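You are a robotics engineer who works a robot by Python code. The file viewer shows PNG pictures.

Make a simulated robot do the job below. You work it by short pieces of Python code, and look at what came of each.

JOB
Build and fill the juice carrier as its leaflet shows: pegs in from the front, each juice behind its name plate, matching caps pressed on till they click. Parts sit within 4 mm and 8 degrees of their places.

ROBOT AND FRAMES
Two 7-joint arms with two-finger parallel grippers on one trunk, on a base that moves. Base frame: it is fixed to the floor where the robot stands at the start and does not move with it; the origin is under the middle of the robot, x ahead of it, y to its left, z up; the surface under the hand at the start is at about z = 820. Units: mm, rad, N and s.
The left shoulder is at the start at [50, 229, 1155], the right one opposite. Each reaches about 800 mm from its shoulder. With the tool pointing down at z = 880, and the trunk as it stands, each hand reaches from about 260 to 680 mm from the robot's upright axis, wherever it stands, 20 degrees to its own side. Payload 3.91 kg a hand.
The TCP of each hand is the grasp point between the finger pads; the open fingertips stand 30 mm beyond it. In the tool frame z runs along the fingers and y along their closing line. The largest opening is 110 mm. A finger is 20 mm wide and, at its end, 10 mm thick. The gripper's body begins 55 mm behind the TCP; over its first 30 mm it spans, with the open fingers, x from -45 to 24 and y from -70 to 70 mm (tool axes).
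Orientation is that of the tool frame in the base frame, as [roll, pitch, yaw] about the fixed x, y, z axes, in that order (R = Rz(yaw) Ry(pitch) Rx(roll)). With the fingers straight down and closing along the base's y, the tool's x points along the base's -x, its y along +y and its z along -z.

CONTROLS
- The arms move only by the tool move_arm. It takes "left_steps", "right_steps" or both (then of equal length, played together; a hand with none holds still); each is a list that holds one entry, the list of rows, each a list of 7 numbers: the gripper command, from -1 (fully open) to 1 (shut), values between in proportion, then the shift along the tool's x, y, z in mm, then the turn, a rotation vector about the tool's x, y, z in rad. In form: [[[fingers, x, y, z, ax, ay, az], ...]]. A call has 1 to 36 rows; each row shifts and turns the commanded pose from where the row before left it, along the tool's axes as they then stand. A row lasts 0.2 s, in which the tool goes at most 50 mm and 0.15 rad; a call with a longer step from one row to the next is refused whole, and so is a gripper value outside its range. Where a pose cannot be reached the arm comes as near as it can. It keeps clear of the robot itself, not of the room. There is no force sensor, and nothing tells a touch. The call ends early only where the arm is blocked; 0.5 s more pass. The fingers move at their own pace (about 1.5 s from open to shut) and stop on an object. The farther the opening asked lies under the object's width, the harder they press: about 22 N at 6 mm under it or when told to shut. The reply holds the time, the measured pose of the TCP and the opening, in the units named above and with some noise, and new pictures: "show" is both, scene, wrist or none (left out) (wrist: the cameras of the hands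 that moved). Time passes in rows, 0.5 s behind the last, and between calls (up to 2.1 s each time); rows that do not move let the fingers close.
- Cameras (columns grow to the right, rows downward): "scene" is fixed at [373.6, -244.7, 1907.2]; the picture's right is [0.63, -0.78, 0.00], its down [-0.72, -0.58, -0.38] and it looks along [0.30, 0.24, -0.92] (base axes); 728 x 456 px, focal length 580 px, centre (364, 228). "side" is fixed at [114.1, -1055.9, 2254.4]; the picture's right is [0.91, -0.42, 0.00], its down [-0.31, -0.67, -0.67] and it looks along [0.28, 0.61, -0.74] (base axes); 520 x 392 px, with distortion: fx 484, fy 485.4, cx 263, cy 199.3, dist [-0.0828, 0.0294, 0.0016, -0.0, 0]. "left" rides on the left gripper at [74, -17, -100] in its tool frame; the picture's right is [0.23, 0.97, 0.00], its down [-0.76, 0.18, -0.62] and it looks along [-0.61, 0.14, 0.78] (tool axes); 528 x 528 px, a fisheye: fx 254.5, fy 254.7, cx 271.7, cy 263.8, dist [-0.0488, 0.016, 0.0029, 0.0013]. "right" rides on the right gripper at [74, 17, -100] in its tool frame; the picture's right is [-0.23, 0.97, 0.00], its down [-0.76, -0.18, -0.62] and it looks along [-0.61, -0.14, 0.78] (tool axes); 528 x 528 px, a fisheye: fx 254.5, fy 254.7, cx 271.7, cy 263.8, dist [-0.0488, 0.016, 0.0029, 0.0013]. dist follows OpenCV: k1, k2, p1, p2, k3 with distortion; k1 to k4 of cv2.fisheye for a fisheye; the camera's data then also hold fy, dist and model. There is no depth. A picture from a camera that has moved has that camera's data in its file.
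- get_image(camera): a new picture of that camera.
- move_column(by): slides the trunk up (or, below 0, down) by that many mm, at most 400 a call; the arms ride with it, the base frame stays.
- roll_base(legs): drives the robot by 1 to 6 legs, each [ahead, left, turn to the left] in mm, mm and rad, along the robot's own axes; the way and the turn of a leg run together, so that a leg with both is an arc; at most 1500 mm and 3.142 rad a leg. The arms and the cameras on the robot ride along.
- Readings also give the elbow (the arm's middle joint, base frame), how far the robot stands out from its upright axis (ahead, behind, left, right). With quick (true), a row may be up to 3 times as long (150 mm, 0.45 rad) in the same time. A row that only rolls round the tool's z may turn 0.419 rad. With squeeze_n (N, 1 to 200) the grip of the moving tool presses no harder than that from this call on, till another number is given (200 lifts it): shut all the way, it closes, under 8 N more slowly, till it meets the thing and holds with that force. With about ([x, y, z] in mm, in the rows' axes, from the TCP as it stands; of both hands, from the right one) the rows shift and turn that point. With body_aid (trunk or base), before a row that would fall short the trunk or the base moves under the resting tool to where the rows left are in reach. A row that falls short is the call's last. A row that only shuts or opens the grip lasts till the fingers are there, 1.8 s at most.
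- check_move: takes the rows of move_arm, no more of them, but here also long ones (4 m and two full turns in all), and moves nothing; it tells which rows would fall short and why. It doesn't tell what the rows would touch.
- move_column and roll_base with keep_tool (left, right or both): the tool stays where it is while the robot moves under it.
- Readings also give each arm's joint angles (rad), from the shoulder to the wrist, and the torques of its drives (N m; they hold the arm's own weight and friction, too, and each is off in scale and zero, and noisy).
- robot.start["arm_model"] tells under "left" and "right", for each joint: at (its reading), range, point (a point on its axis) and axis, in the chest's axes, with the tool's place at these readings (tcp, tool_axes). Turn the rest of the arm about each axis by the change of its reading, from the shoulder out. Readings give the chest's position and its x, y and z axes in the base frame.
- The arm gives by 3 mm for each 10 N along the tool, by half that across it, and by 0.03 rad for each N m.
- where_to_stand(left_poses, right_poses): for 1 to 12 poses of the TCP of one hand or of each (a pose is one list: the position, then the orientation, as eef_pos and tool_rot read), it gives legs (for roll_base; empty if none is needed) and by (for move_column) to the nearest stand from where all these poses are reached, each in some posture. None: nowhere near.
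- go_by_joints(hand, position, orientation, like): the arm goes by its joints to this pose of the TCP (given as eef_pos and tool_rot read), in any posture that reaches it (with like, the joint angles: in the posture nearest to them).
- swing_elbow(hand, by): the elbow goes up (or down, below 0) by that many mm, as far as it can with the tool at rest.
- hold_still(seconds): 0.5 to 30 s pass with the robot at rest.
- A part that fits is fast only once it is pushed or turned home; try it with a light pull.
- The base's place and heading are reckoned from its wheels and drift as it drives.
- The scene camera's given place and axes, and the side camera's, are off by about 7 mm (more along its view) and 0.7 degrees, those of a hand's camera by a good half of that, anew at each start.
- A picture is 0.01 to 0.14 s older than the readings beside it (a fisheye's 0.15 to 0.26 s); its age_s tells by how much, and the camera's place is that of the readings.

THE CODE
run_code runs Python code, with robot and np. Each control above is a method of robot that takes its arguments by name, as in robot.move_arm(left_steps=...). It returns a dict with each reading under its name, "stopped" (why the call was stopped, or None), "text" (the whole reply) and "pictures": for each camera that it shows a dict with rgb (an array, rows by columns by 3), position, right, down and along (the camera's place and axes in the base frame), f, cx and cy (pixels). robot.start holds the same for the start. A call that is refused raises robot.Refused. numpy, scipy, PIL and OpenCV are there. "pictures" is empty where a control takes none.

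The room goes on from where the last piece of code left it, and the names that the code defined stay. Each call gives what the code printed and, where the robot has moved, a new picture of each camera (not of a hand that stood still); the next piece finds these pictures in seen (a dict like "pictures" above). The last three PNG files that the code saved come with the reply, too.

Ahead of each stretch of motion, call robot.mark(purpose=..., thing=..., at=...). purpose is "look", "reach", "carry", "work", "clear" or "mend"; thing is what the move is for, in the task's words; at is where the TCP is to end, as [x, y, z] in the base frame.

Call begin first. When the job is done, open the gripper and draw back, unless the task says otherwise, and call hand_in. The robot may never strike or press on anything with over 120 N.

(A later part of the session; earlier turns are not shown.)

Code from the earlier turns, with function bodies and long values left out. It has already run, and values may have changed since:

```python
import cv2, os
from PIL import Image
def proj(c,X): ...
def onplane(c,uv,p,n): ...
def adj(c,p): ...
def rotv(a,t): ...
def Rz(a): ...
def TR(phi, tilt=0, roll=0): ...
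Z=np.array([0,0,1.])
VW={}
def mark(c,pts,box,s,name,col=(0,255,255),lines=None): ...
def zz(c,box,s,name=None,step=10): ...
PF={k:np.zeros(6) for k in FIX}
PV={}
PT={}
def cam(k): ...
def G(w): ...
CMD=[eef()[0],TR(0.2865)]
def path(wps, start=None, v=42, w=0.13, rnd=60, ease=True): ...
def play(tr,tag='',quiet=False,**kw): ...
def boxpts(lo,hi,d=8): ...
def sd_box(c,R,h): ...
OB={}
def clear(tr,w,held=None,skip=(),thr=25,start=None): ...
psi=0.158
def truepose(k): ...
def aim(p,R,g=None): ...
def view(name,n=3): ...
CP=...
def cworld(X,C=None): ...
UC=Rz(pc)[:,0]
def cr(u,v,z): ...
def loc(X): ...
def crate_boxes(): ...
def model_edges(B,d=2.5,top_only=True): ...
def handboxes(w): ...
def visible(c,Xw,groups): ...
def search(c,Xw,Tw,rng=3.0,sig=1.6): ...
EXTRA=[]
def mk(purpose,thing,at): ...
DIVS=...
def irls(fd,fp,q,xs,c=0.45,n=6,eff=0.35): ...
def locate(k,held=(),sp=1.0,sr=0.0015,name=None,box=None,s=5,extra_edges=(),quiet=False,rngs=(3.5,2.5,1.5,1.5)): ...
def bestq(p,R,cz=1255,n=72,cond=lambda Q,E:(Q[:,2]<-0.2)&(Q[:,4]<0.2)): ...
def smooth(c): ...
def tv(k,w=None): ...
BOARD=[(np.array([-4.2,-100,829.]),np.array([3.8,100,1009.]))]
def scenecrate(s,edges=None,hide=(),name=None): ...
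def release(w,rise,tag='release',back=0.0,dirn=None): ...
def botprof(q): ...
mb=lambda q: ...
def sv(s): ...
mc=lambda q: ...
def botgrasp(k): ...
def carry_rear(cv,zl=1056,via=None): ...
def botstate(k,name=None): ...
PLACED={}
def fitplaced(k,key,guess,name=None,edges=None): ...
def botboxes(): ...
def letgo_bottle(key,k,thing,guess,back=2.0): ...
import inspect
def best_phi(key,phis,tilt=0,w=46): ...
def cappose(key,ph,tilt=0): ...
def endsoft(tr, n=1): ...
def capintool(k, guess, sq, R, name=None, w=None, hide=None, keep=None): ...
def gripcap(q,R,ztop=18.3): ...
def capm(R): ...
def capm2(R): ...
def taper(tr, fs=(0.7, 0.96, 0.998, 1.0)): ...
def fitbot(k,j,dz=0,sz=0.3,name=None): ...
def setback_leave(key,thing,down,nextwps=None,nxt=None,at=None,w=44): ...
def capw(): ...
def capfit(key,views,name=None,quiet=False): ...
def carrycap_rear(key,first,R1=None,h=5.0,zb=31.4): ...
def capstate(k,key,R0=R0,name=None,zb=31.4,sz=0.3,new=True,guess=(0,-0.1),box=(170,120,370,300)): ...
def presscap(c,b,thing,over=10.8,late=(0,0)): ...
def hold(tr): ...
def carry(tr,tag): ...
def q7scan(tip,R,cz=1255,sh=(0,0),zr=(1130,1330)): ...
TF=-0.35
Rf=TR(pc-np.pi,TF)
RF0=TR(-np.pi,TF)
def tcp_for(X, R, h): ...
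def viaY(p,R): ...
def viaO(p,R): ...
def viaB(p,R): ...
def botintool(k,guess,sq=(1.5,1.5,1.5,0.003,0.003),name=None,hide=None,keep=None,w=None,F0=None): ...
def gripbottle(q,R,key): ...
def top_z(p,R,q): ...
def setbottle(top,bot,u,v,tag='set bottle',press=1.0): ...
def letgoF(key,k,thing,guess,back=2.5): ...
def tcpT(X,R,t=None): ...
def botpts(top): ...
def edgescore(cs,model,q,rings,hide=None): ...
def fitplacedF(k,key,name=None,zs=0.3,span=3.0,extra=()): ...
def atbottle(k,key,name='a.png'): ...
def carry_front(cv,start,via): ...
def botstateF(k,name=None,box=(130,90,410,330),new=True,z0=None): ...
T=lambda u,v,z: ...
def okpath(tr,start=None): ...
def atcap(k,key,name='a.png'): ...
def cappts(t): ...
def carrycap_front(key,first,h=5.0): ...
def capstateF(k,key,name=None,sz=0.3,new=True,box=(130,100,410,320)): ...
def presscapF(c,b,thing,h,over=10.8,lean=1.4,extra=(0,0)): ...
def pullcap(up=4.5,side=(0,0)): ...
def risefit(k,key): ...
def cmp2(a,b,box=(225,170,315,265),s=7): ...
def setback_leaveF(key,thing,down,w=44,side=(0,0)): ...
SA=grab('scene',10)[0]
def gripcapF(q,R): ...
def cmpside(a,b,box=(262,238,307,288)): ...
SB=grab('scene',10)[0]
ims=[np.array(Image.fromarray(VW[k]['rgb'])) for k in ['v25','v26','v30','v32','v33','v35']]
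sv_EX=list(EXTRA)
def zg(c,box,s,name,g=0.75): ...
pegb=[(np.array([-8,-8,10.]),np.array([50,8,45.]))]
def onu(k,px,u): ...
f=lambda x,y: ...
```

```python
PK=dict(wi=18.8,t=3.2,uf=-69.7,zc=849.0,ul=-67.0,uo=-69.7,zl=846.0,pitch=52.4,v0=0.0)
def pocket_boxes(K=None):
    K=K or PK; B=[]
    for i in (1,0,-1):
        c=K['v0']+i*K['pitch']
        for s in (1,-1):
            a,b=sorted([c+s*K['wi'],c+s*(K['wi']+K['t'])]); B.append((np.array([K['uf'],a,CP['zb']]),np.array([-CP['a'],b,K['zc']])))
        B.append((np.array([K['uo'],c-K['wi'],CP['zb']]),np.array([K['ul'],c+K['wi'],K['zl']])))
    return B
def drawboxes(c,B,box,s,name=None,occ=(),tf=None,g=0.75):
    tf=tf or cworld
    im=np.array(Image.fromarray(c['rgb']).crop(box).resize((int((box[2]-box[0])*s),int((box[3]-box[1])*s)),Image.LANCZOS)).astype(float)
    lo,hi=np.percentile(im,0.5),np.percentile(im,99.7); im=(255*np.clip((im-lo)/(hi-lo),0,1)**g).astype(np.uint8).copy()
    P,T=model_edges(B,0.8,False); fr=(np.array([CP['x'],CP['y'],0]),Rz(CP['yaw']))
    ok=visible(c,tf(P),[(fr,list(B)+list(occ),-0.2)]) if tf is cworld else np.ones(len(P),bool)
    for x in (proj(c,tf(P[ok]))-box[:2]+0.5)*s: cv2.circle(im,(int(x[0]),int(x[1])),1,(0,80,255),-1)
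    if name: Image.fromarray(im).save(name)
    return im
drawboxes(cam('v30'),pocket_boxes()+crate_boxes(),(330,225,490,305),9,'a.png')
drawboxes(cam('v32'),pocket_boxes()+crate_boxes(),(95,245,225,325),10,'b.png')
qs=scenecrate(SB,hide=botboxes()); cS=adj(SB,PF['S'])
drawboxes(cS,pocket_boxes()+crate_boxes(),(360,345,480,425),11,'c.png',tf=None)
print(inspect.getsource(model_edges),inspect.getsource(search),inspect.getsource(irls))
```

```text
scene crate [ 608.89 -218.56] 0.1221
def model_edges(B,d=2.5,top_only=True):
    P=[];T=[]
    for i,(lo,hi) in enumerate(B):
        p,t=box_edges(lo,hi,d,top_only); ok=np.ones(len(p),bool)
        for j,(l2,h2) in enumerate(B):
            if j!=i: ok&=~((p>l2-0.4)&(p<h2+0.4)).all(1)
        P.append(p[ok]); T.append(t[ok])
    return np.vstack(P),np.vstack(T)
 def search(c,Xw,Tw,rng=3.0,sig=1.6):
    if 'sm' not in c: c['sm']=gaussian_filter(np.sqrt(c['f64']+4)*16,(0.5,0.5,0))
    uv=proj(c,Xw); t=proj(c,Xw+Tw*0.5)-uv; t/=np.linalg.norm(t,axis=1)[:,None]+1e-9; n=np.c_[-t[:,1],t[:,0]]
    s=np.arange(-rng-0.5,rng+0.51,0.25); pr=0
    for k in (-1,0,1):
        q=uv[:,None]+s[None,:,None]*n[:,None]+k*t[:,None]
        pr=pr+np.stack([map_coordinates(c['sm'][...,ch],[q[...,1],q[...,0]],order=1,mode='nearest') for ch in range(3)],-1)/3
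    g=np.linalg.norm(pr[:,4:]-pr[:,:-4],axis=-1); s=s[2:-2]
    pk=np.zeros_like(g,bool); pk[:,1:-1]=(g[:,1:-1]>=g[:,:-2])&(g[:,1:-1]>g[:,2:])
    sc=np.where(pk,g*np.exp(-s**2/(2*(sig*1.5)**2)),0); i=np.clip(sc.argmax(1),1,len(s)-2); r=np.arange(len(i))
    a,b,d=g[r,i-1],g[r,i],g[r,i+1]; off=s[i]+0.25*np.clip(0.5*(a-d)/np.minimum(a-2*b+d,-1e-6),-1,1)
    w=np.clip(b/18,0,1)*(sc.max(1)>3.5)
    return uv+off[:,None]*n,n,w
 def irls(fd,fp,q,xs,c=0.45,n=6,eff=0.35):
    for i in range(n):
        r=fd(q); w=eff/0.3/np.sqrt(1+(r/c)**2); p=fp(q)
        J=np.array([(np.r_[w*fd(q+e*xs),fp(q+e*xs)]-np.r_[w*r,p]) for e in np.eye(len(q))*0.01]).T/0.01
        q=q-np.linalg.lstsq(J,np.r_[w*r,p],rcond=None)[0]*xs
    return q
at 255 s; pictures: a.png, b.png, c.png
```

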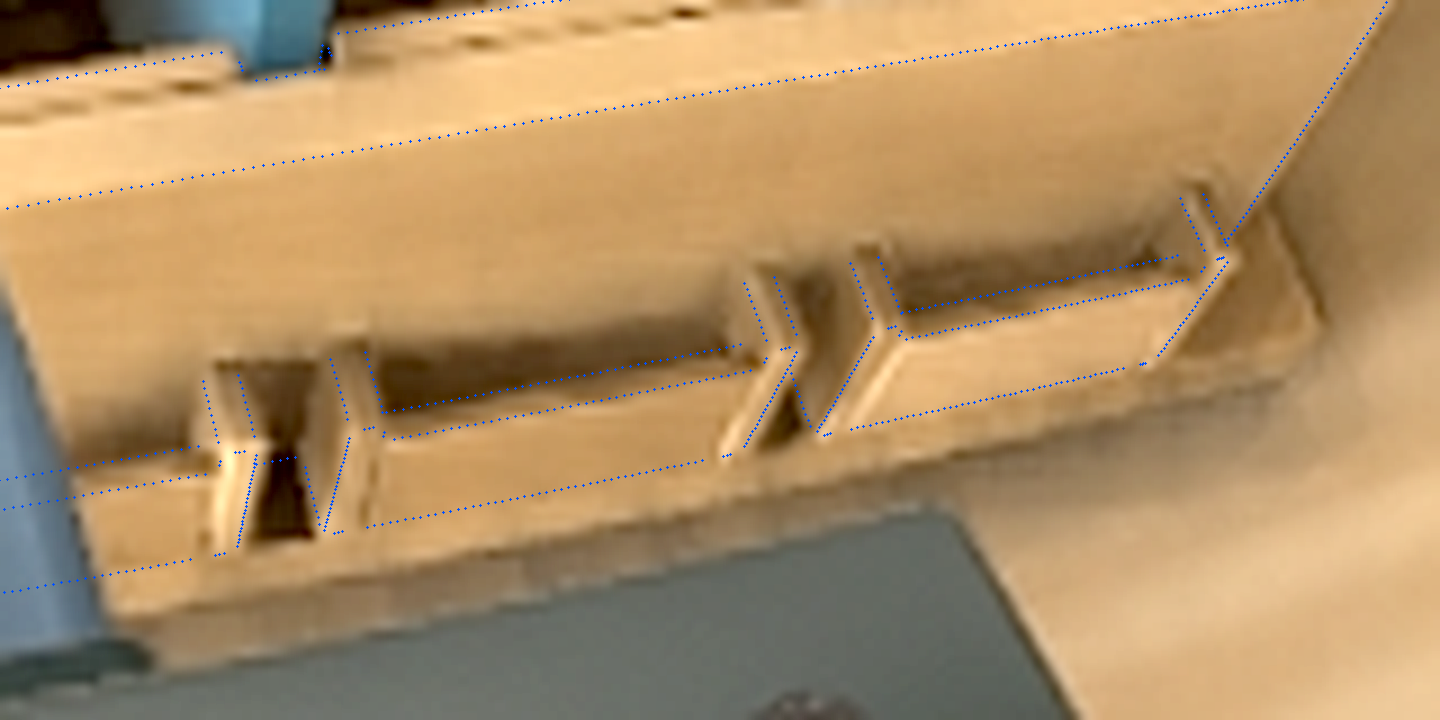

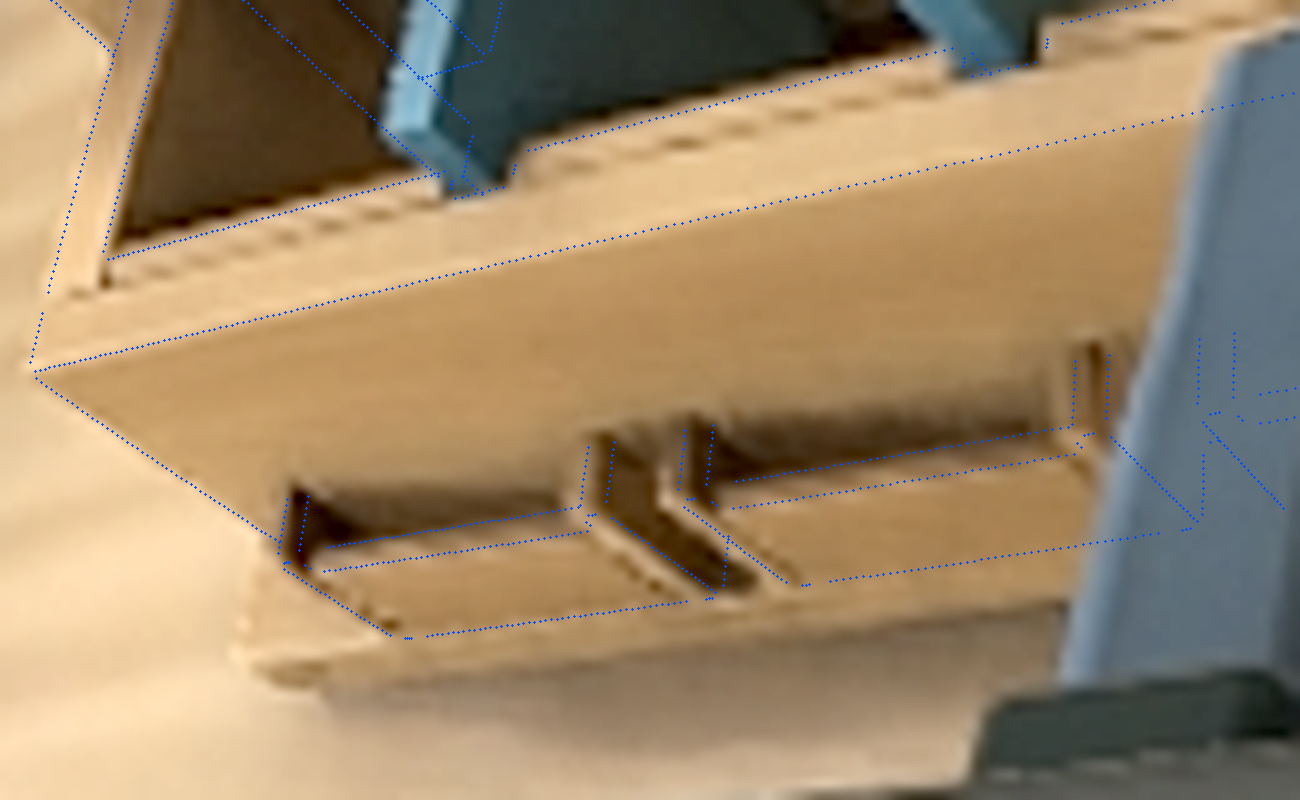

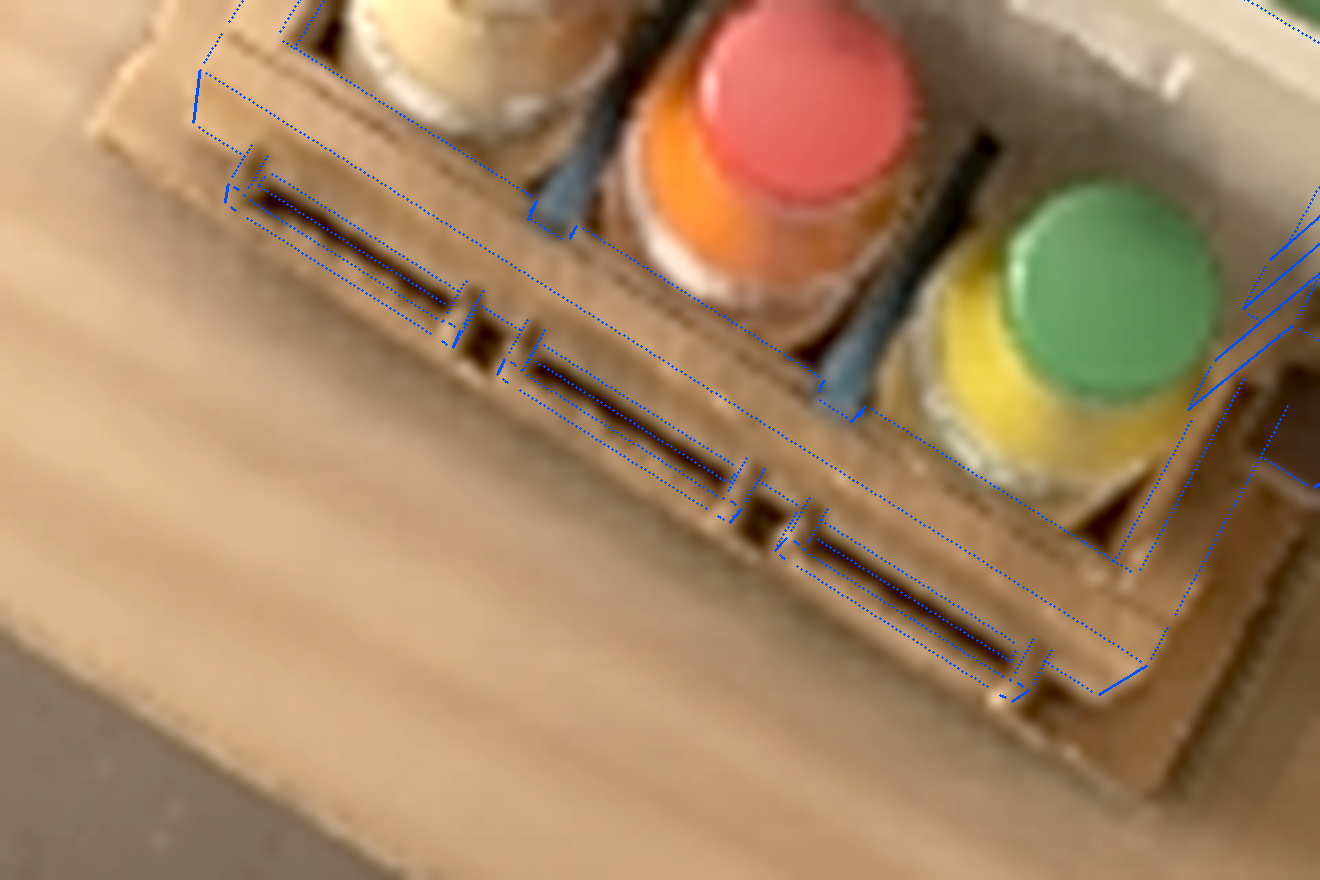

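```python
print({k:np.round(v,1) for k,v in PT.items() if k[0]=='p' and len(k)==3})
zg(VW['v57'],(90,100,490,300),3.8,'a.png',g=0.8); zg(VW['v80'],(420,150,528,400),4.5,'b.png',g=0.8); zg(VW['v49'],(40,80,280,330),4.5,'c.png',g=0.8)
```

```text
{'pgL': array([635.8, 167.8, 891.9]), 'pgR': array([641.4, 133.3, 891.9]), 'pbL': array([644.9, 110.3, 893. ]), 'pbR': array([650.5,  76.9, 891.5]), 'prL': array([653.7,  53.7, 892.9]), 'prR': array([659.2,  19.7, 892.9])}
at 255 s; pictures: a.png, b.png, c.png
```

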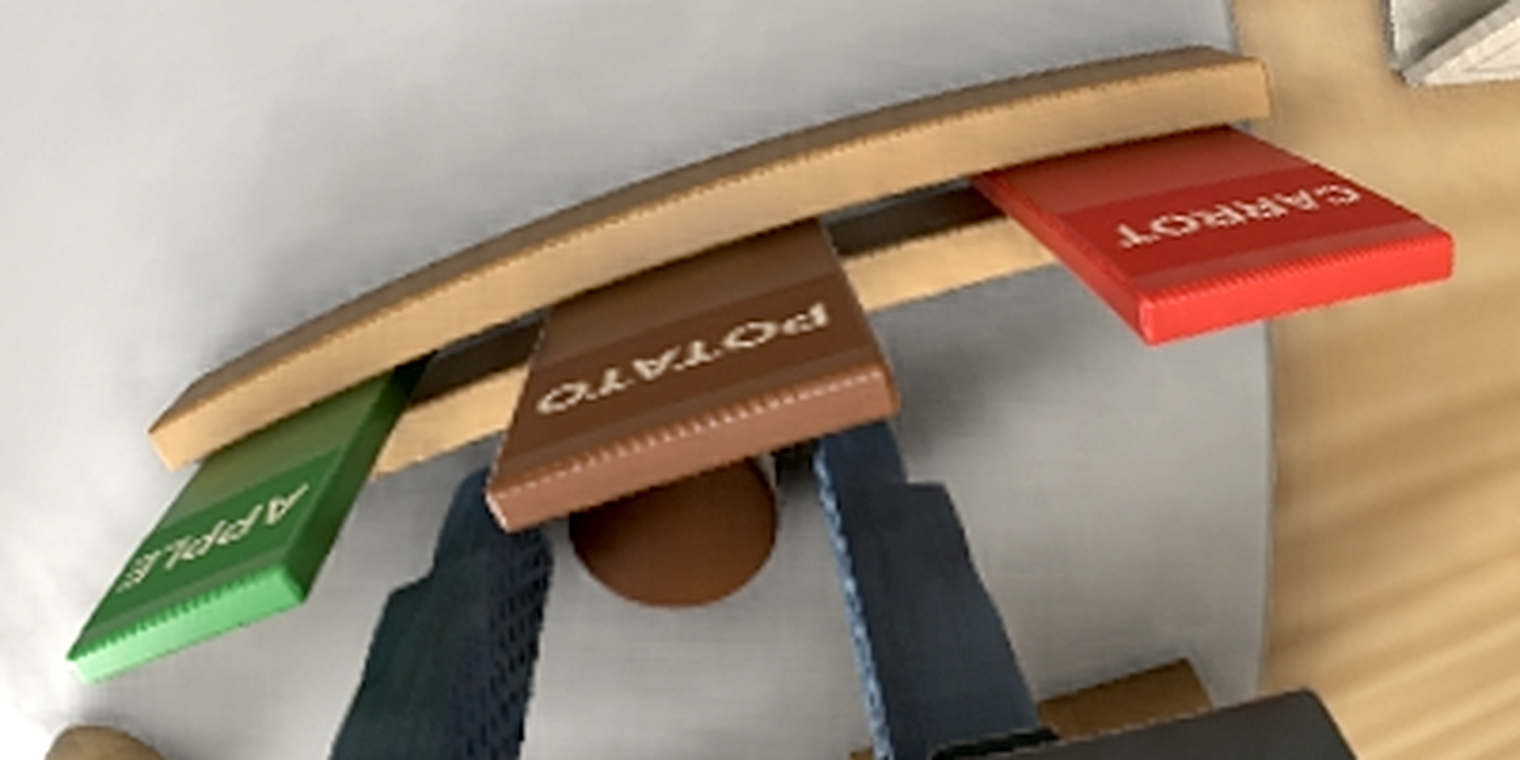

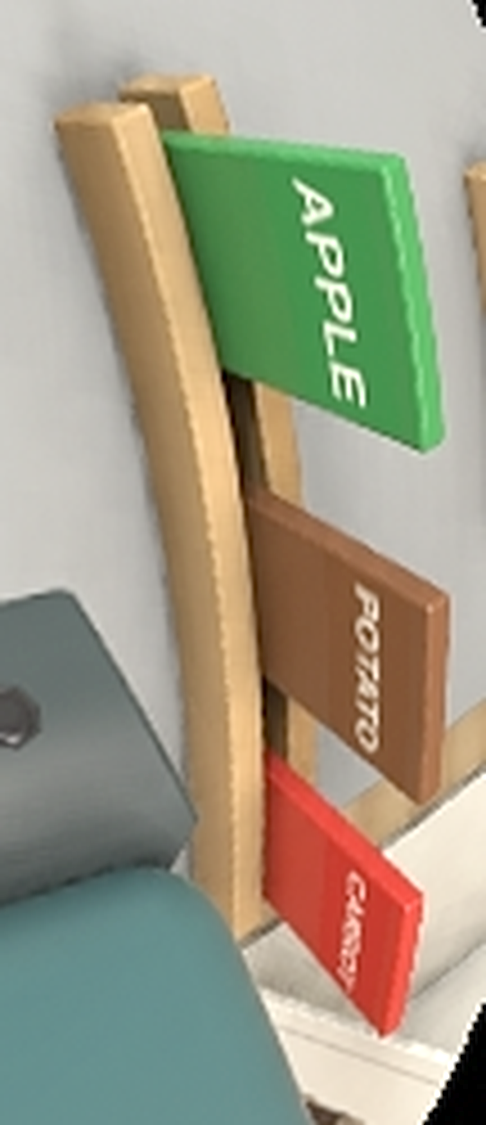

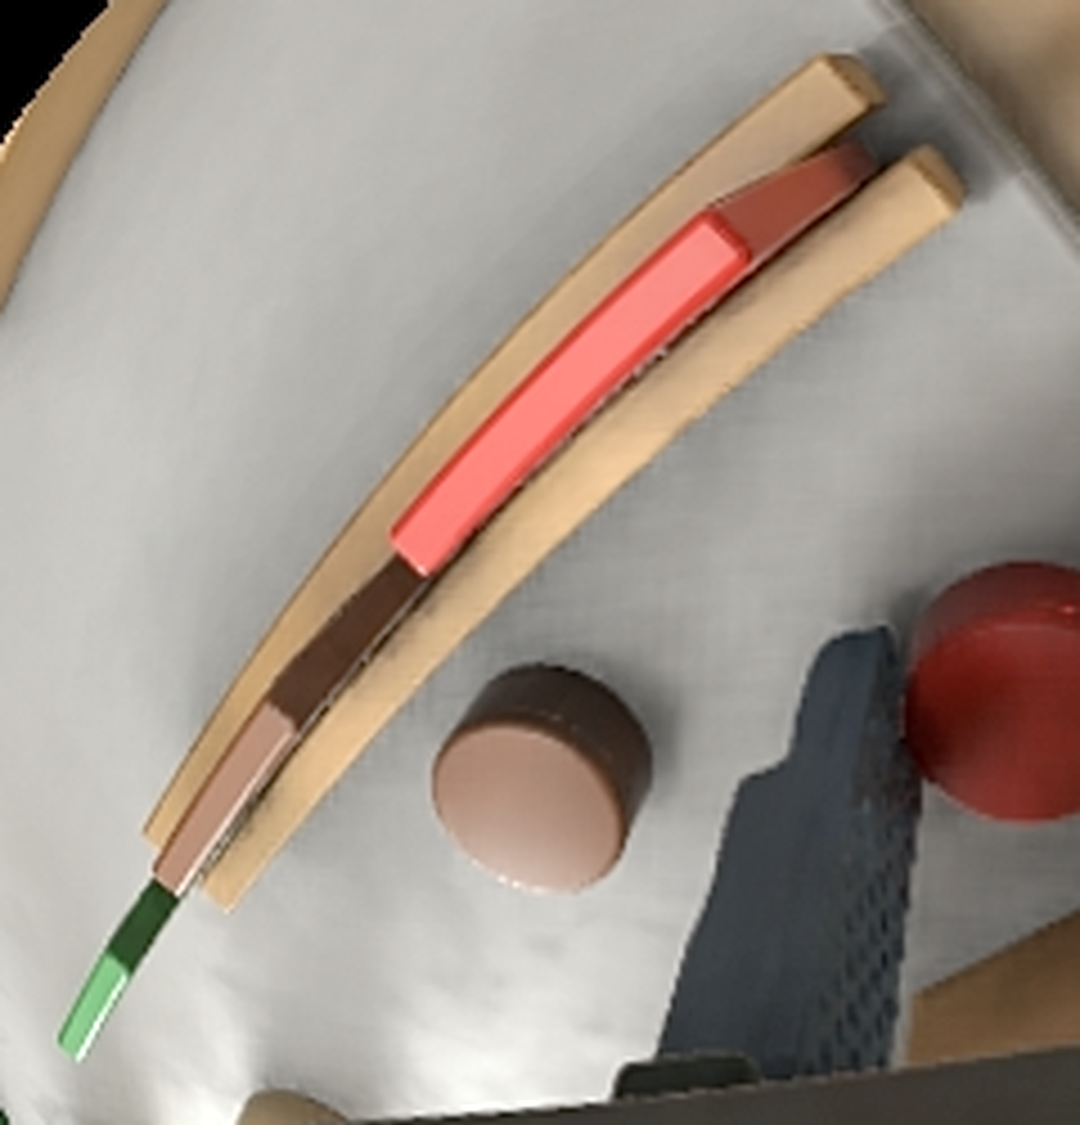

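```python
PN=['green','brown','red']
def plate_edges(W,T,Hh,d=1.0):
    return model_edges([(np.array([-T/2,-W/2,-Hh]),np.array([T/2,W/2,0.]))],d,False)
P0,T0=plate_edges(35,4,60); P0n=P0/np.array([4,35,60.])
def silh(Pn,Tn,camloc,dims):
    # edges with one face toward the camera and one away
    P=Pn*dims; lo=np.array([-dims[0]/2,-dims[1]/2,-dims[2]]); hi=np.array([dims[0]/2,dims[1]/2,0]); cnt=np.zeros(len(P),int)
    for a in range(3):
        free=np.abs(Tn[:,a])<0.5
        cnt+=(free&(np.abs(P[:,a]-lo[a])<1e-3)&(camloc[a]<lo[a])); cnt+=(free&(np.abs(P[:,a]-hi[a])<1e-3)&(camloc[a]>hi[a]))
    return cnt
ks=['v57','v49','v80','v71','v31','v79']
q=np.r_[35,4.2,892,psi,638.6,150.5,647.7,93.6,656.4,36.7,np.zeros(3*len(ks))]; q0=q.copy(); sq=np.r_[2,1,3,0.05,[4]*6,[0.7]*(3*len(ks))]
def wpts(q,i,Pn): return (Pn*[q[1],q[0],q[2]-831.7])@Rz(q[3]).T+[q[4+2*i],q[5+2*i],q[2]]
for k in ks: smooth(VW[k])
for rng in (5,3.5,2.5,1.5,1.5):
    data=[]
    for j,k in enumerate(ks):
        c=cam(k); dims=np.array([q[1],q[0],q[2]-831.7]); off=q[10+3*j:13+3*j]
        grp=[((np.r_[q[4+2*i:6+2*i],q[2]]+off,Rz(q[3])),[(np.array([-dims[0]/2,-dims[1]/2,-dims[2]]),np.array([dims[0]/2,dims[1]/2,0]))],-0.3) for i in range(3)]+[(VW[k]['tool'],handboxes(VW[k]['read']['right_gripper_width']+2),0)]
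        for i in range(3):
            cl=Rz(q[3]).T@(c['position']-np.r_[q[4+2*i:6+2*i],q[2]]); X=wpts(q,i,P0n)+off
            ok=(silh(P0n,T0,cl,dims)==1)&(X[:,2]>864)&visible(c,X,grp)
            if not ok.any(): continue
            Tw=T0[ok]@Rz(q[3]).T; uv,n,w=search(c,X[ok],Tw,rng,rng/1.5); w=w*np.sqrt(np.clip(np.linalg.norm(proj(c,X[ok]+Tw)-proj(c,X[ok]),axis=1),0,1.5)); data.append((j,i,c,P0n[ok],uv,n,w))
    fd=lambda q:np.concatenate([w*((proj(c,wpts(q,i,Pn)+q[10+3*j:13+3*j])-uv)*n).sum(1) for j,i,c,Pn,uv,n,w in data])
    q=irls(fd,lambda q:(q-q0)/sq,q,np.r_[1,1,1,.01,np.ones(len(q)-4)])
print(q[:10].round(3),q[10:].reshape(-1,3).round(1),np.median(np.abs(fd(q))))
qP=q.copy()
for nm,k,box,s in [('a.png','v57',(90,100,490,300),3.8),('b.png','v80',(420,150,528,400),4.5),('c.png','v49',(40,80,280,330),4.5)]:
    j=ks.index(k); mark(cam(k),np.vstack([wpts(q,i,Pn)+q[10+3*j:13+3*j] for jj,i,c,Pn,uv,n,w in data if jj==j]),box,s,nm)
```

```text
[ 35.05   4.67 892.15   0.16 637.99 150.79 646.95  93.39 655.91  36.19] [[-0.1 -0.1  0.1]
 [ 0.2 -0.7  1.1]
 [ 0.5  0.2 -0.2]
 [-0.1  0.2  0.3]
 [-0.5  0.9 -0.7]
 [-0.1 -0.4 -0.7]] 0.14481134916368385
at 255 s; pictures: a.png, b.png, c.png
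```

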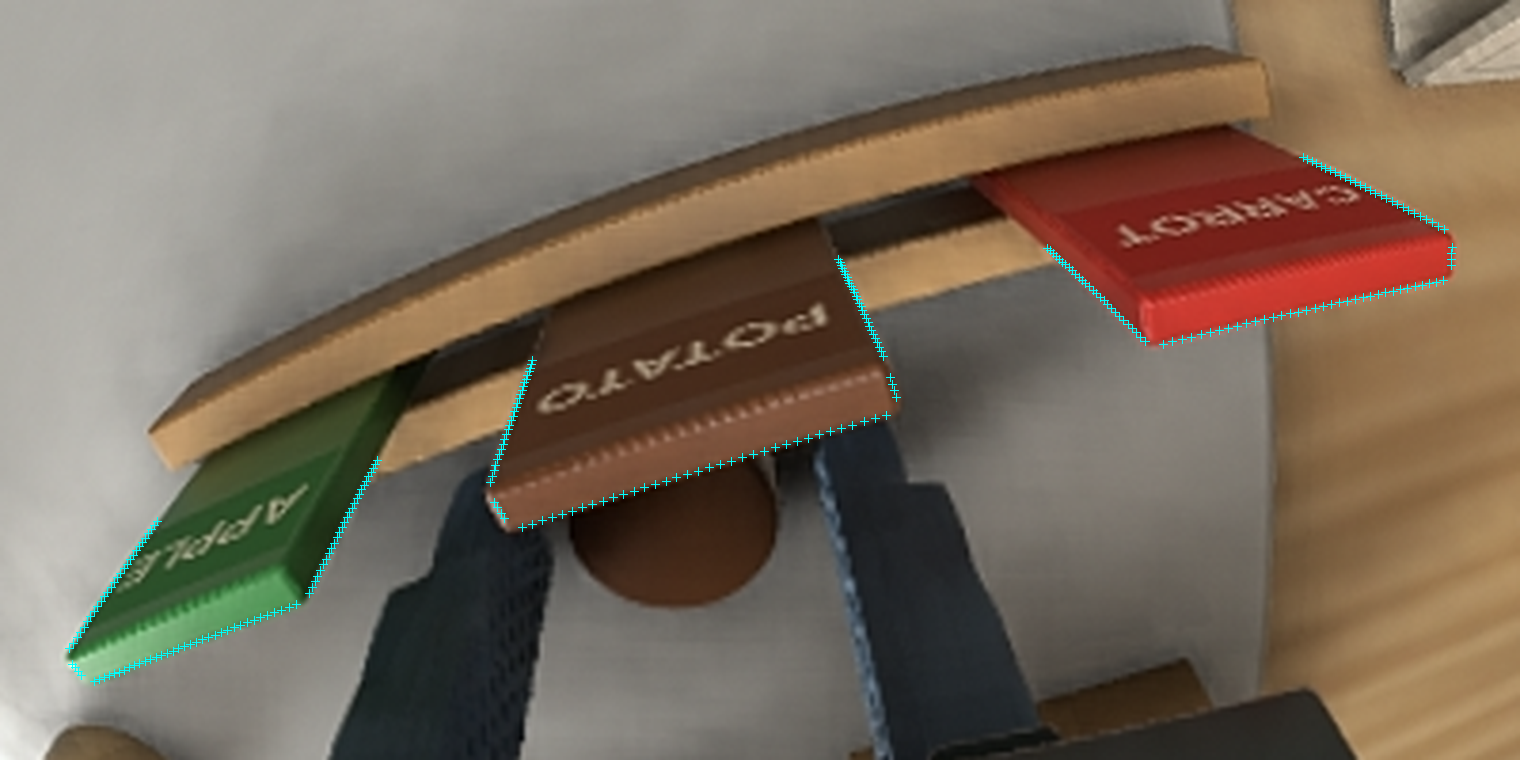

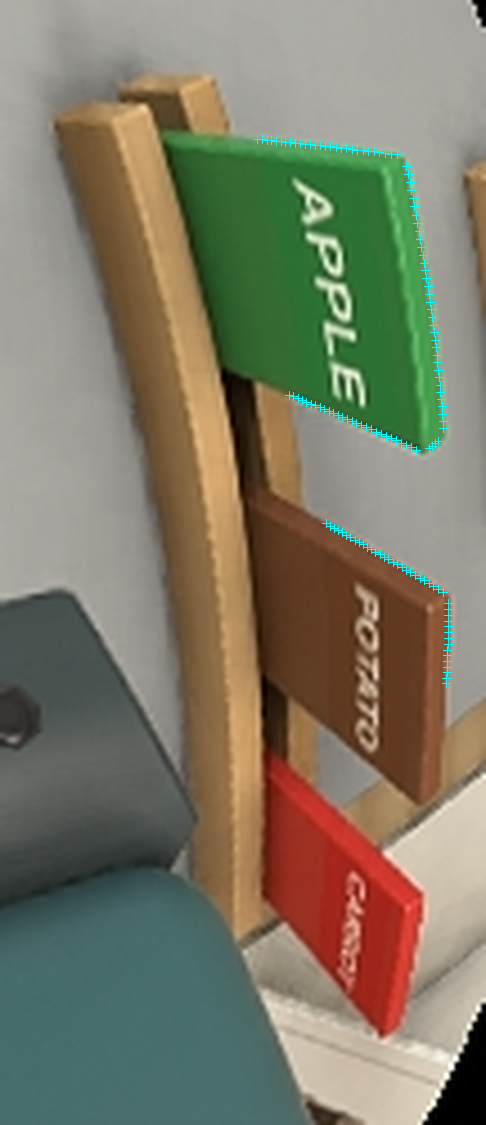

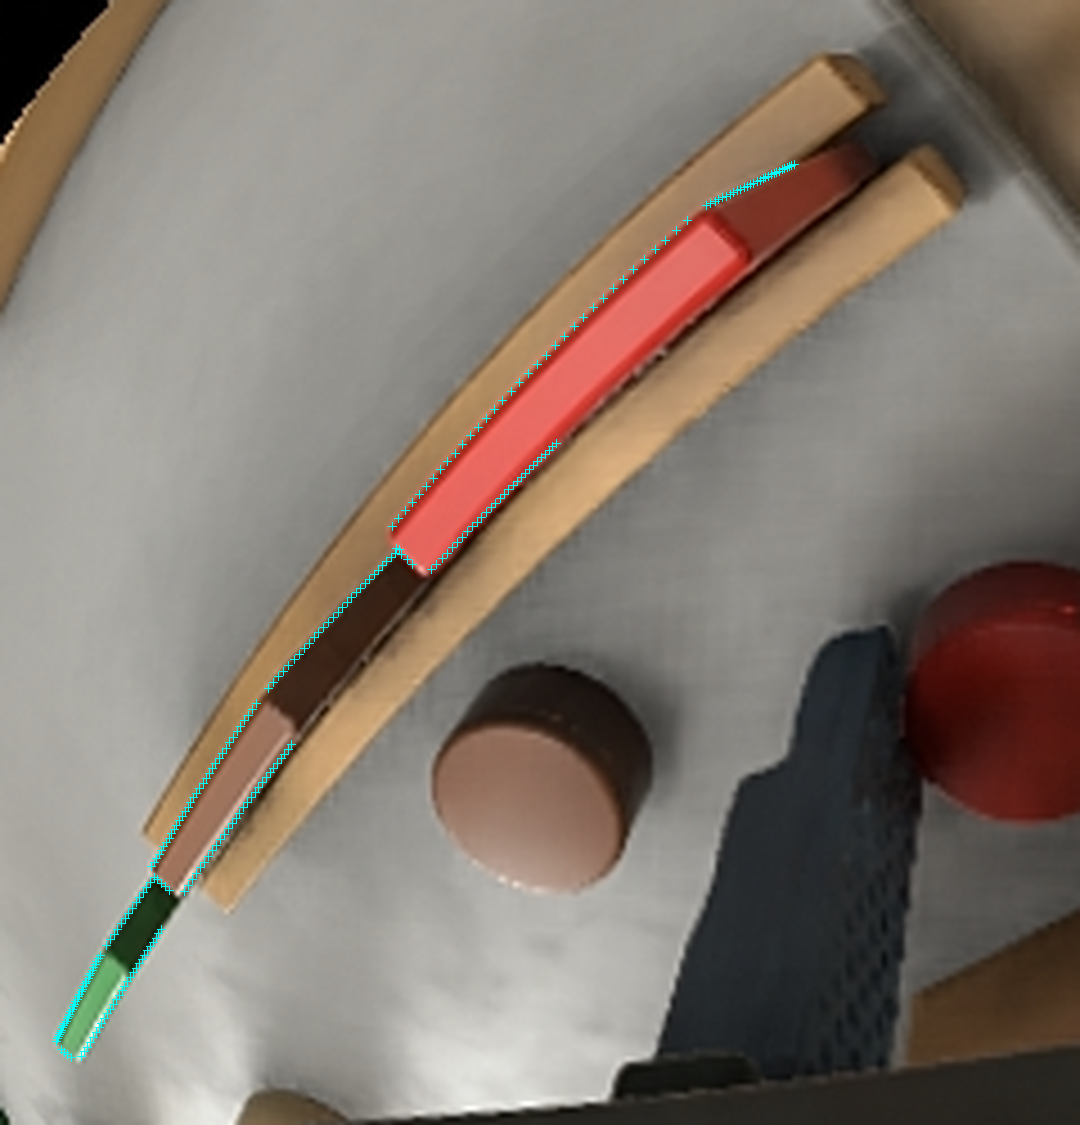

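```python
PL={'green':np.r_[qP[4:6],qP[2]],'brown':np.r_[qP[6:8],qP[2]],'red':np.r_[qP[8:10],qP[2]]}
def pk_lines(K):
    # named edge samples: (points, tangents) in the crate frame
    P=[];T=[]
    def seg(a,b,n):
        a=np.array(a,float);b=np.array(b,float); t=(b-a)/np.linalg.norm(b-a)
        for s in np.linspace(0,1,n): P.append(a+(b-a)*s); T.append(t)
    for i in (1,0,-1):
        c=K['v0']+i*K['pitch']
        seg([K['ul'],c-15,K['zl']],[K['ul'],c+15,K['zl']],16); seg([K['uo'],c-15,K['zl']],[K['uo'],c+15,K['zl']],16)
        for s in (1,-1):
            for w in (K['wi'],K['wi']+K['t']):
                seg([-63,c+s*w,K['zc']],[-68.5,c+s*w,K['zc']],5)
            seg([K['uo'],c+s*(K['wi']+K['t']),K['zc']-2],[K['uo'],c+s*(K['wi']+K['t']),831],8)
            seg([K['uo'],c+s*(K['wi']+0.8),K['zc']],[K['uo'],c+s*(K['wi']+K['t']-0.8),K['zc']],2)
    return np.array(P),np.array(T)
names=['wi','t','zc','ul','uo','zl','pitch','v0']; q=np.array([PK[n] for n in names]); q0=q.copy(); mkK=lambda q:dict(PK,**dict(zip(names,q)),uf=q[4])
cS2=adj(SB,PF['S']); smooth(cS2); cA=adj(SA,PF['S']); smooth(cA)
cams=[(cam(k),[(VW[k]['tool'],handboxes(VW[k]['read']['right_gripper_width']+2),1)]) for k in ['v25','v26','v30','v32','v33','v35']]+[(cS2,[]),(cA,[])]
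fr=(np.array([CP['x'],CP['y'],0]),Rz(CP['yaw']))
for rng in (2,1.5,1.2,1.2):
    K=mkK(q); P,T=pk_lines(K); data=[]
    for c,g in cams:
        ok=visible(c,cworld(P),[(fr,crate_boxes()+pocket_boxes(K),-0.3)]+g); Tw=T[ok]@fr[1].T; uv,n,w=search(c,cworld(P[ok]),Tw,rng,rng/1.5)
        w=w*np.sqrt(np.clip(np.linalg.norm(proj(c,cworld(P[ok])+Tw)-proj(c,cworld(P[ok])),axis=1),0,1)); data.append((c,ok,uv,n,w))
    def fd(q):
        X=cworld(pk_lines(mkK(q))[0]); return np.concatenate([w*((proj(c,X[ok])-uv)*n).sum(1) for c,ok,uv,n,w in data])
    q=irls(fd,lambda q:(q-q0)/np.array([1,0.7,1.5,1,1,2,0.3,0.7]),q,np.ones(8))
    print(dict(zip(names,q.round(2).tolist())))
PK=mkK(q)
drawboxes(cam('v26'),pocket_boxes()+crate_boxes(),(315,225,485,310),9,'a.png'); drawboxes(cam('v35'),pocket_boxes()+crate_boxes(),(95,255,225,335),10,'b.png')
for k in ['v20','v21','v22','v23','v15','v16','v17','v18','v19','v10','v11','v12','v13','v14','v5','v6','v7','v8','v9']:
    print(k,loc(cam(k)['position']).round(0),end='; ')
```

```text
{'wi': 18.75, 't': 3.55, 'zc': 848.53, 'ul': -66.97, 'uo': -69.01, 'zl': 844.73, 'pitch': 52.2, 'v0': -0.33}
{'wi': 18.7, 't': 3.75, 'zc': 848.31, 'ul': -66.88, 'uo': -68.93, 'zl': 844.63, 'pitch': 52.21, 'v0': -0.5}
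{'wi': 18.77, 't': 3.86, 'zc': 848.22, 'ul': -66.97, 'uo': -68.89, 'zl': 844.66, 'pitch': 52.41, 'v0': -0.64}
{'wi': 18.88, 't': 3.83, 'zc': 848.09, 'ul': -67.36, 'uo': -69.1, 'zl': 845.16, 'pitch': 52.55, 'v0': -0.7}
v20 [  18.   74. 1115.]; v21 [  17.   74. 1080.]; v22 [  16.   73. 1150.]; v23 [ 62. 200. 980.]; v15 [ 255.  634. 1150.]; v16 [ 255.  635. 1080.]; v17 [  17.   74. 1184.]; v18 [  17.   73. 1178.]; v19 [  18.   73. 1168.]; v10 [ 71. -45. 995.]; v11 [263. 385. 998.]; v12 [  72.    8. 1053.]; v13 [ 72.   8. 995.]; v14 [  70.    8. 1048.]; v5 [ 112.  196. 1152.]; v6 [  72.  -45. 1077.]; v7 [  70.  -45. 1050.]; v8 [  70.  -46. 1041.]; v9 [ 71. -45. 996.];
at 255 s; pictures: a.png, b.png
```

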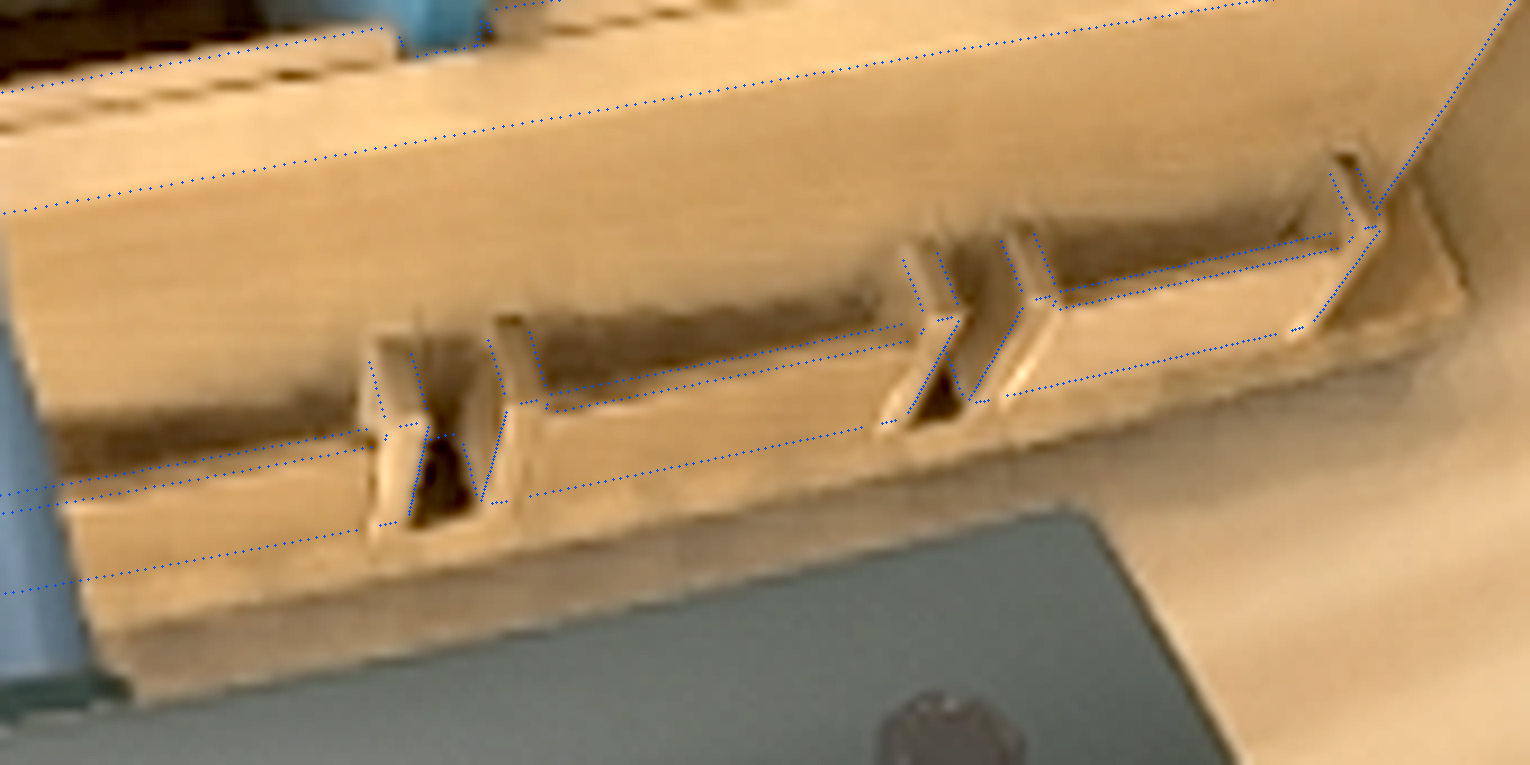

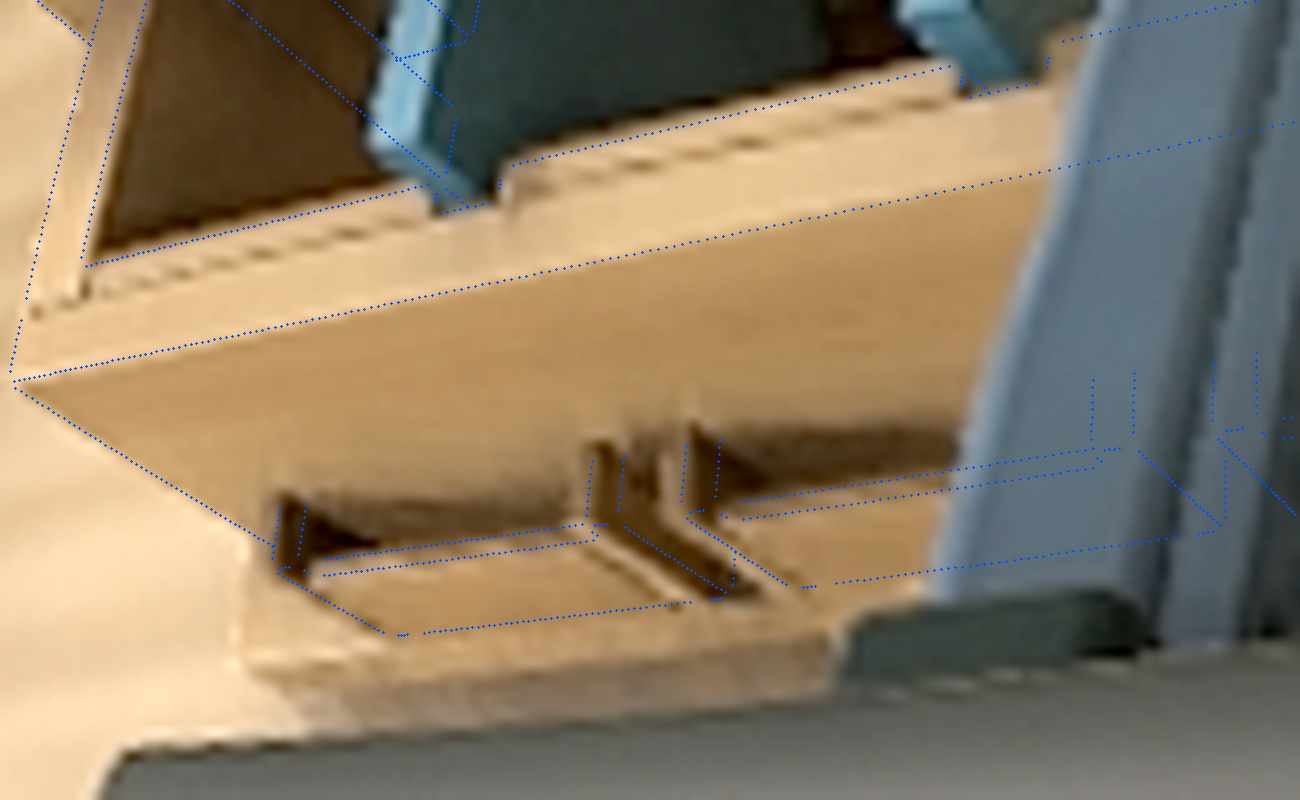

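```python
EXTRA[:]=sv_EX; PK.update(wi=18.85,t=3.9,zc=849.2,ul=-67.5,uo=-70.0,uf=-70.0,zl=845.8,pitch=52.45,v0=-0.4)
PD=np.array([4.9,35.3,60.5]); PB=[(np.array([-PD[0]/2,-PD[1]/2,-PD[2]]),np.array([PD[0]/2,PD[1]/2,0.]))]
plT=np.array([5.7,0,21.8]); PV_={'brown':PK['v0']+PK['pitch'],'red':PK['v0'],'green':PK['v0']-PK['pitch']}; UPL=-64.4
heldPl=boxpts(PB[0][0],PB[0][1],5)@RF0+plT
OB.pop('plates',None)
for n in PL: OB['pl_'+n]=sd_box(PL[n]-[0,0,30],Rz(psi),np.array([2.5,17.8,30.3]))
OB['plrail']=sd_box(np.r_[PL['brown'][:2],841],Rz(psi),np.array([11,82,10.]))
Rp=TR(qP[3]-np.pi,TF); pg=tcpT(PL['red'],Rp,plT); print(pg,bestq(pg,Rp))
st=(CMD[0]+25*Z-4*UC,CMD[1]); BP=np.array([1.3,1.5,-0.2])
wps=[(st[0]+cr(-2,35,6)-cr(0,0,0),Rf,G(48)),(tcpT(cr(-32,170,975),Rf),Rf,G(48)),aim(pg+[-8,-8,48],Rp),aim(pg+[0,0,20],Rp),aim(pg,Rp)]
tr=taper(path(wps,start=st,rnd=40,v=42)); clear(tr,48,thr=25,start=st); okpath(tr,st)
for n in PV_:
    pe=tcpT(cr(UPL,PV_[n],889.2),Rf,plT); print(n,bestq(pe,Rf)); clear([(pe,Rf,1)],42,thr=25,start=(pe,Rf))
    p0=tcpT(PL[n],Rp,plT); Tp=lambda u,v,z,R=Rf:(tcpT(cr(u,v,z),R,plT),R)
    t2=path([(p0+45*Z,Rp),Tp(-40,190,960),Tp(-70,max(PV_[n]+30,70) if n!='green' else PV_[n]+30,960),Tp(UPL-1,PV_[n],944),Tp(UPL,PV_[n],889)],start=(p0,Rp),rnd=30); okpath(t2,(p0,Rp))
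```

```text
[643.24  34.17 910.67] (np.float64(0.4198173039722035), array([ 0.49,  1.37, -0.99,  2.09, -2.29,  1.04,  0.99]), array([ 414.85, -206.25, 1191.87]))
rows 12 near: {'fing/board': (18.6, 0), 'fing/Fo': (24.6, 0), 'fing/Fb': (22.1, 0), 'fing/pl_brown': (7.4, 11), 'fing/pl_red': (4.9, 9)}
check: every row is in reach
brown (np.float64(0.46561489151690383), array([ 0.44,  1.99, -1.52,  2.05, -2.25,  0.18,  0.86]), array([ 325.98, -223.24, 1352.01]))
rows 1 near: {'fing/crate': (2.3, 0), 'fing/divs': (4.5, 0), 'fing/Fo': (15.4, 0), 'fing/Fb': (13.6, 0), 'cam/board': (18.0, 0)}
check: every row is in reach
red (np.float64(0.5822444513139069), array([ 0.56,  1.98, -1.62,  1.87, -1.29,  0.17, -0.16]), array([ 313.89, -227.03, 1344.52]))
rows 1 near: {'fing/crate': (2.3, 0), 'fing/divs': (4.5, 0), 'fing/Fy': (13.9, 0), 'fing/Fo': (14.7, 0), 'fing/Fb': (14.2, 0), 'cam/board': (18.0, 0)}
check: every row is in reach
green (np.float64(0.6138160886045427), array([ 0.46,  1.95, -1.58,  1.68, -0.44,  0.24, -1.  ]), array([ 328.01, -226.2 , 1341.63]))
rows 1 near: {'fing/crate': (2.3, 0), 'fing/divs': (4.5, 0), 'fing/Fy': (13.7, 0), 'fing/Fo': (14.9, 0), 'cam/board': (18.0, 0)}
check: every row is in reach
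at 255 s; pictures: scene, side
```

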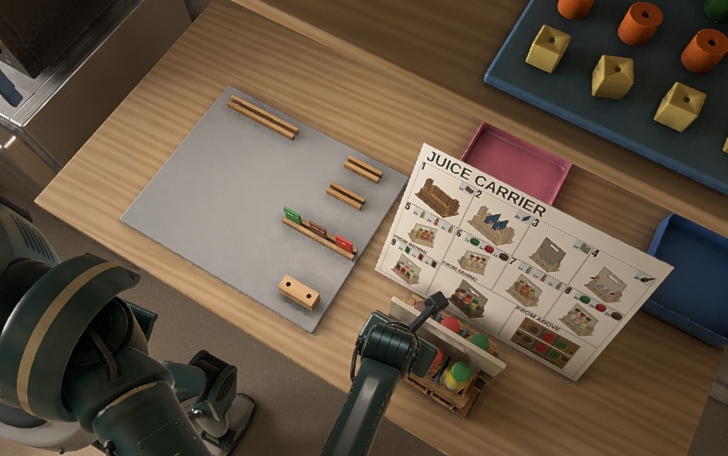

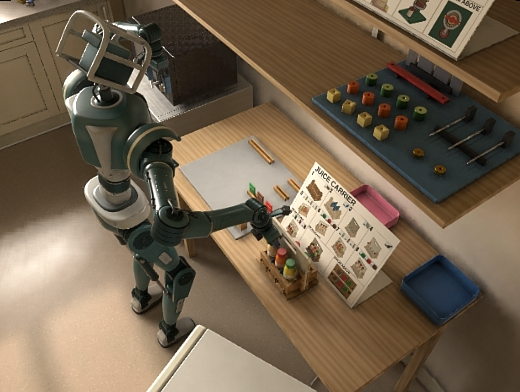

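```python
PLACED['Fb'][:2]=[-27.6,52.5]
setback_leaveF('Fb','brown cap',7.0,side=(0.3,0))
mk('reach','carrot name plate',pg); play(taper(path(wps,rnd=40,v=42)),'to carrot plate')
PE,PT_=model_edges(PB,0.7,False); PEn=PE/PD
def platepose(q,F0): return np.array(q[:3]),F0@rotv([1,0,0],q[3])@rotv([0,1,0],q[4])@rotv([0,0,1],q[5])
def fitplate(k,p0,F0,sq,zmin=-60.6,name=None,span=3.0,occ=(),box=(215,170,325,280),s=8,quiet=False,leans=(0,)):
    c,g=tv(k,VW[k]['read']['right_gripper_width']-1.5); from scipy.ndimage import map_coordinates as mcd
    def pts(q):
        p,F=platepose(q,F0); cl=F.T@(c['position']-p); cnt=silh(PEn,PT_,cl,PD); X=PE@F.T+p
        ok=(cnt==1)&(PE[:,2]>zmin)&visible(c,X,g+list(occ)); return ok,X,PT_@F.T
    def score(q):
        ok,X,T=pts(q); X=X[ok];T=T[ok]; uv=proj(c,X); t=proj(c,X+T)-uv; l=np.linalg.norm(t,axis=1); nn=np.c_[-t[:,1],t[:,0]]/np.maximum(l,1e-6)[:,None]
        f=lambda U_:np.stack([mcd(c['sm'][...,i],[U_[:,1],U_[:,0]],order=1) for i in range(3)],1); w=np.clip(l,0,1.5)
        return (np.sqrt(np.linalg.norm(f(uv+0.6*nn)-f(uv-0.6*nn),axis=1))*w).sum()/w.sum()
    gr=np.arange(-span,span+0.01,0.6) if span else [0]
    C=[np.r_[p0+F0@[a,b,0],0,l,0] for a in gr for b in (gr if sq[1]>0.6 else [0]) for l in leans]; q=C[int(np.argmax([score(x) for x in C]))]; q0=np.r_[q[:3],0,0,0]
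    for rng in (2,1.5,1.2,1.2):
        ok,X,T=pts(q); uv,n,w=search(c,X[ok],T[ok],rng,rng/1.5); w=w*np.sqrt(np.clip(np.linalg.norm(proj(c,X[ok]+T[ok]*0.7)-proj(c,X[ok]),axis=1),0,1))
        def fd(q):
            p,F=platepose(q,F0); return w*((proj(c,PE[ok]@F.T+p)-uv)*n).sum(1)
        q=irls(fd,lambda q:(q-q0)/np.array(sq),q,np.r_[1,1,1,.01,.01,.01],eff=0.5)
    p,F=platepose(q,F0)
    if not quiet: print('plate in tool',q[:3],'roll,lean,yaw deg',np.degrees(q[3:]),'mad %.2f'%np.median(np.abs(fd(q))),'n',ok.sum())
    if name:
        im=mark(c,[],box,s,None)
        for x,ww in zip((proj(c,PE[ok]@F.T+p)-box[:2]+0.5)*s,w): cv2.circle(im,(int(x[0]),int(x[1])),1,(0,255,255) if ww>0.2 else (255,0,255),-1)
        Image.fromarray(im).save(name)
    return p,F,q
def atplate(k,n,name='a.png'):
    view(k); p,R=truepose(k); e=R.T@(PL[n]-p); F0=R.T@Rz(qP[3])
    pp,F,q=fitplate(k,e,F0,[2,2,0.7,0.003,0.02,0.02],zmin=-38,name=name); print('expected',e,'wanted',plT,'world',p+R@pp); return pp,F,R
pp,F,R=atplate('v92','red')
```

```text
to carrot plate t=259.4 cmd [641.94  32.67 910.87] read-cmd [1.86 1.13 1.03] [-0.1   0.1  -0.02] cam-cmd [2.38 0.88 1.11] [-0.18 -0.04 -0.06] w 47.8
    q [ 1.29  1.4  -1.86  2.09 -2.28  0.93  1.11] tau [ 7.28  2.64  4.87  1.77 -0.02 -0.17 -0.03] elbow [435.6, -200.8, 1228.6] chest z 1256.4
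plate in tool [ 4.2  -1.24 23.18] roll,lean,yaw deg [ 0.03  0.22 -0.24] mad 0.07 n 165
expected [ 4.71 -0.57 22.74] wanted [ 5.7  0.  21.8] world [655.47  36.8  891.56]
at 259 s; pictures: scene, right, side, a.png
```

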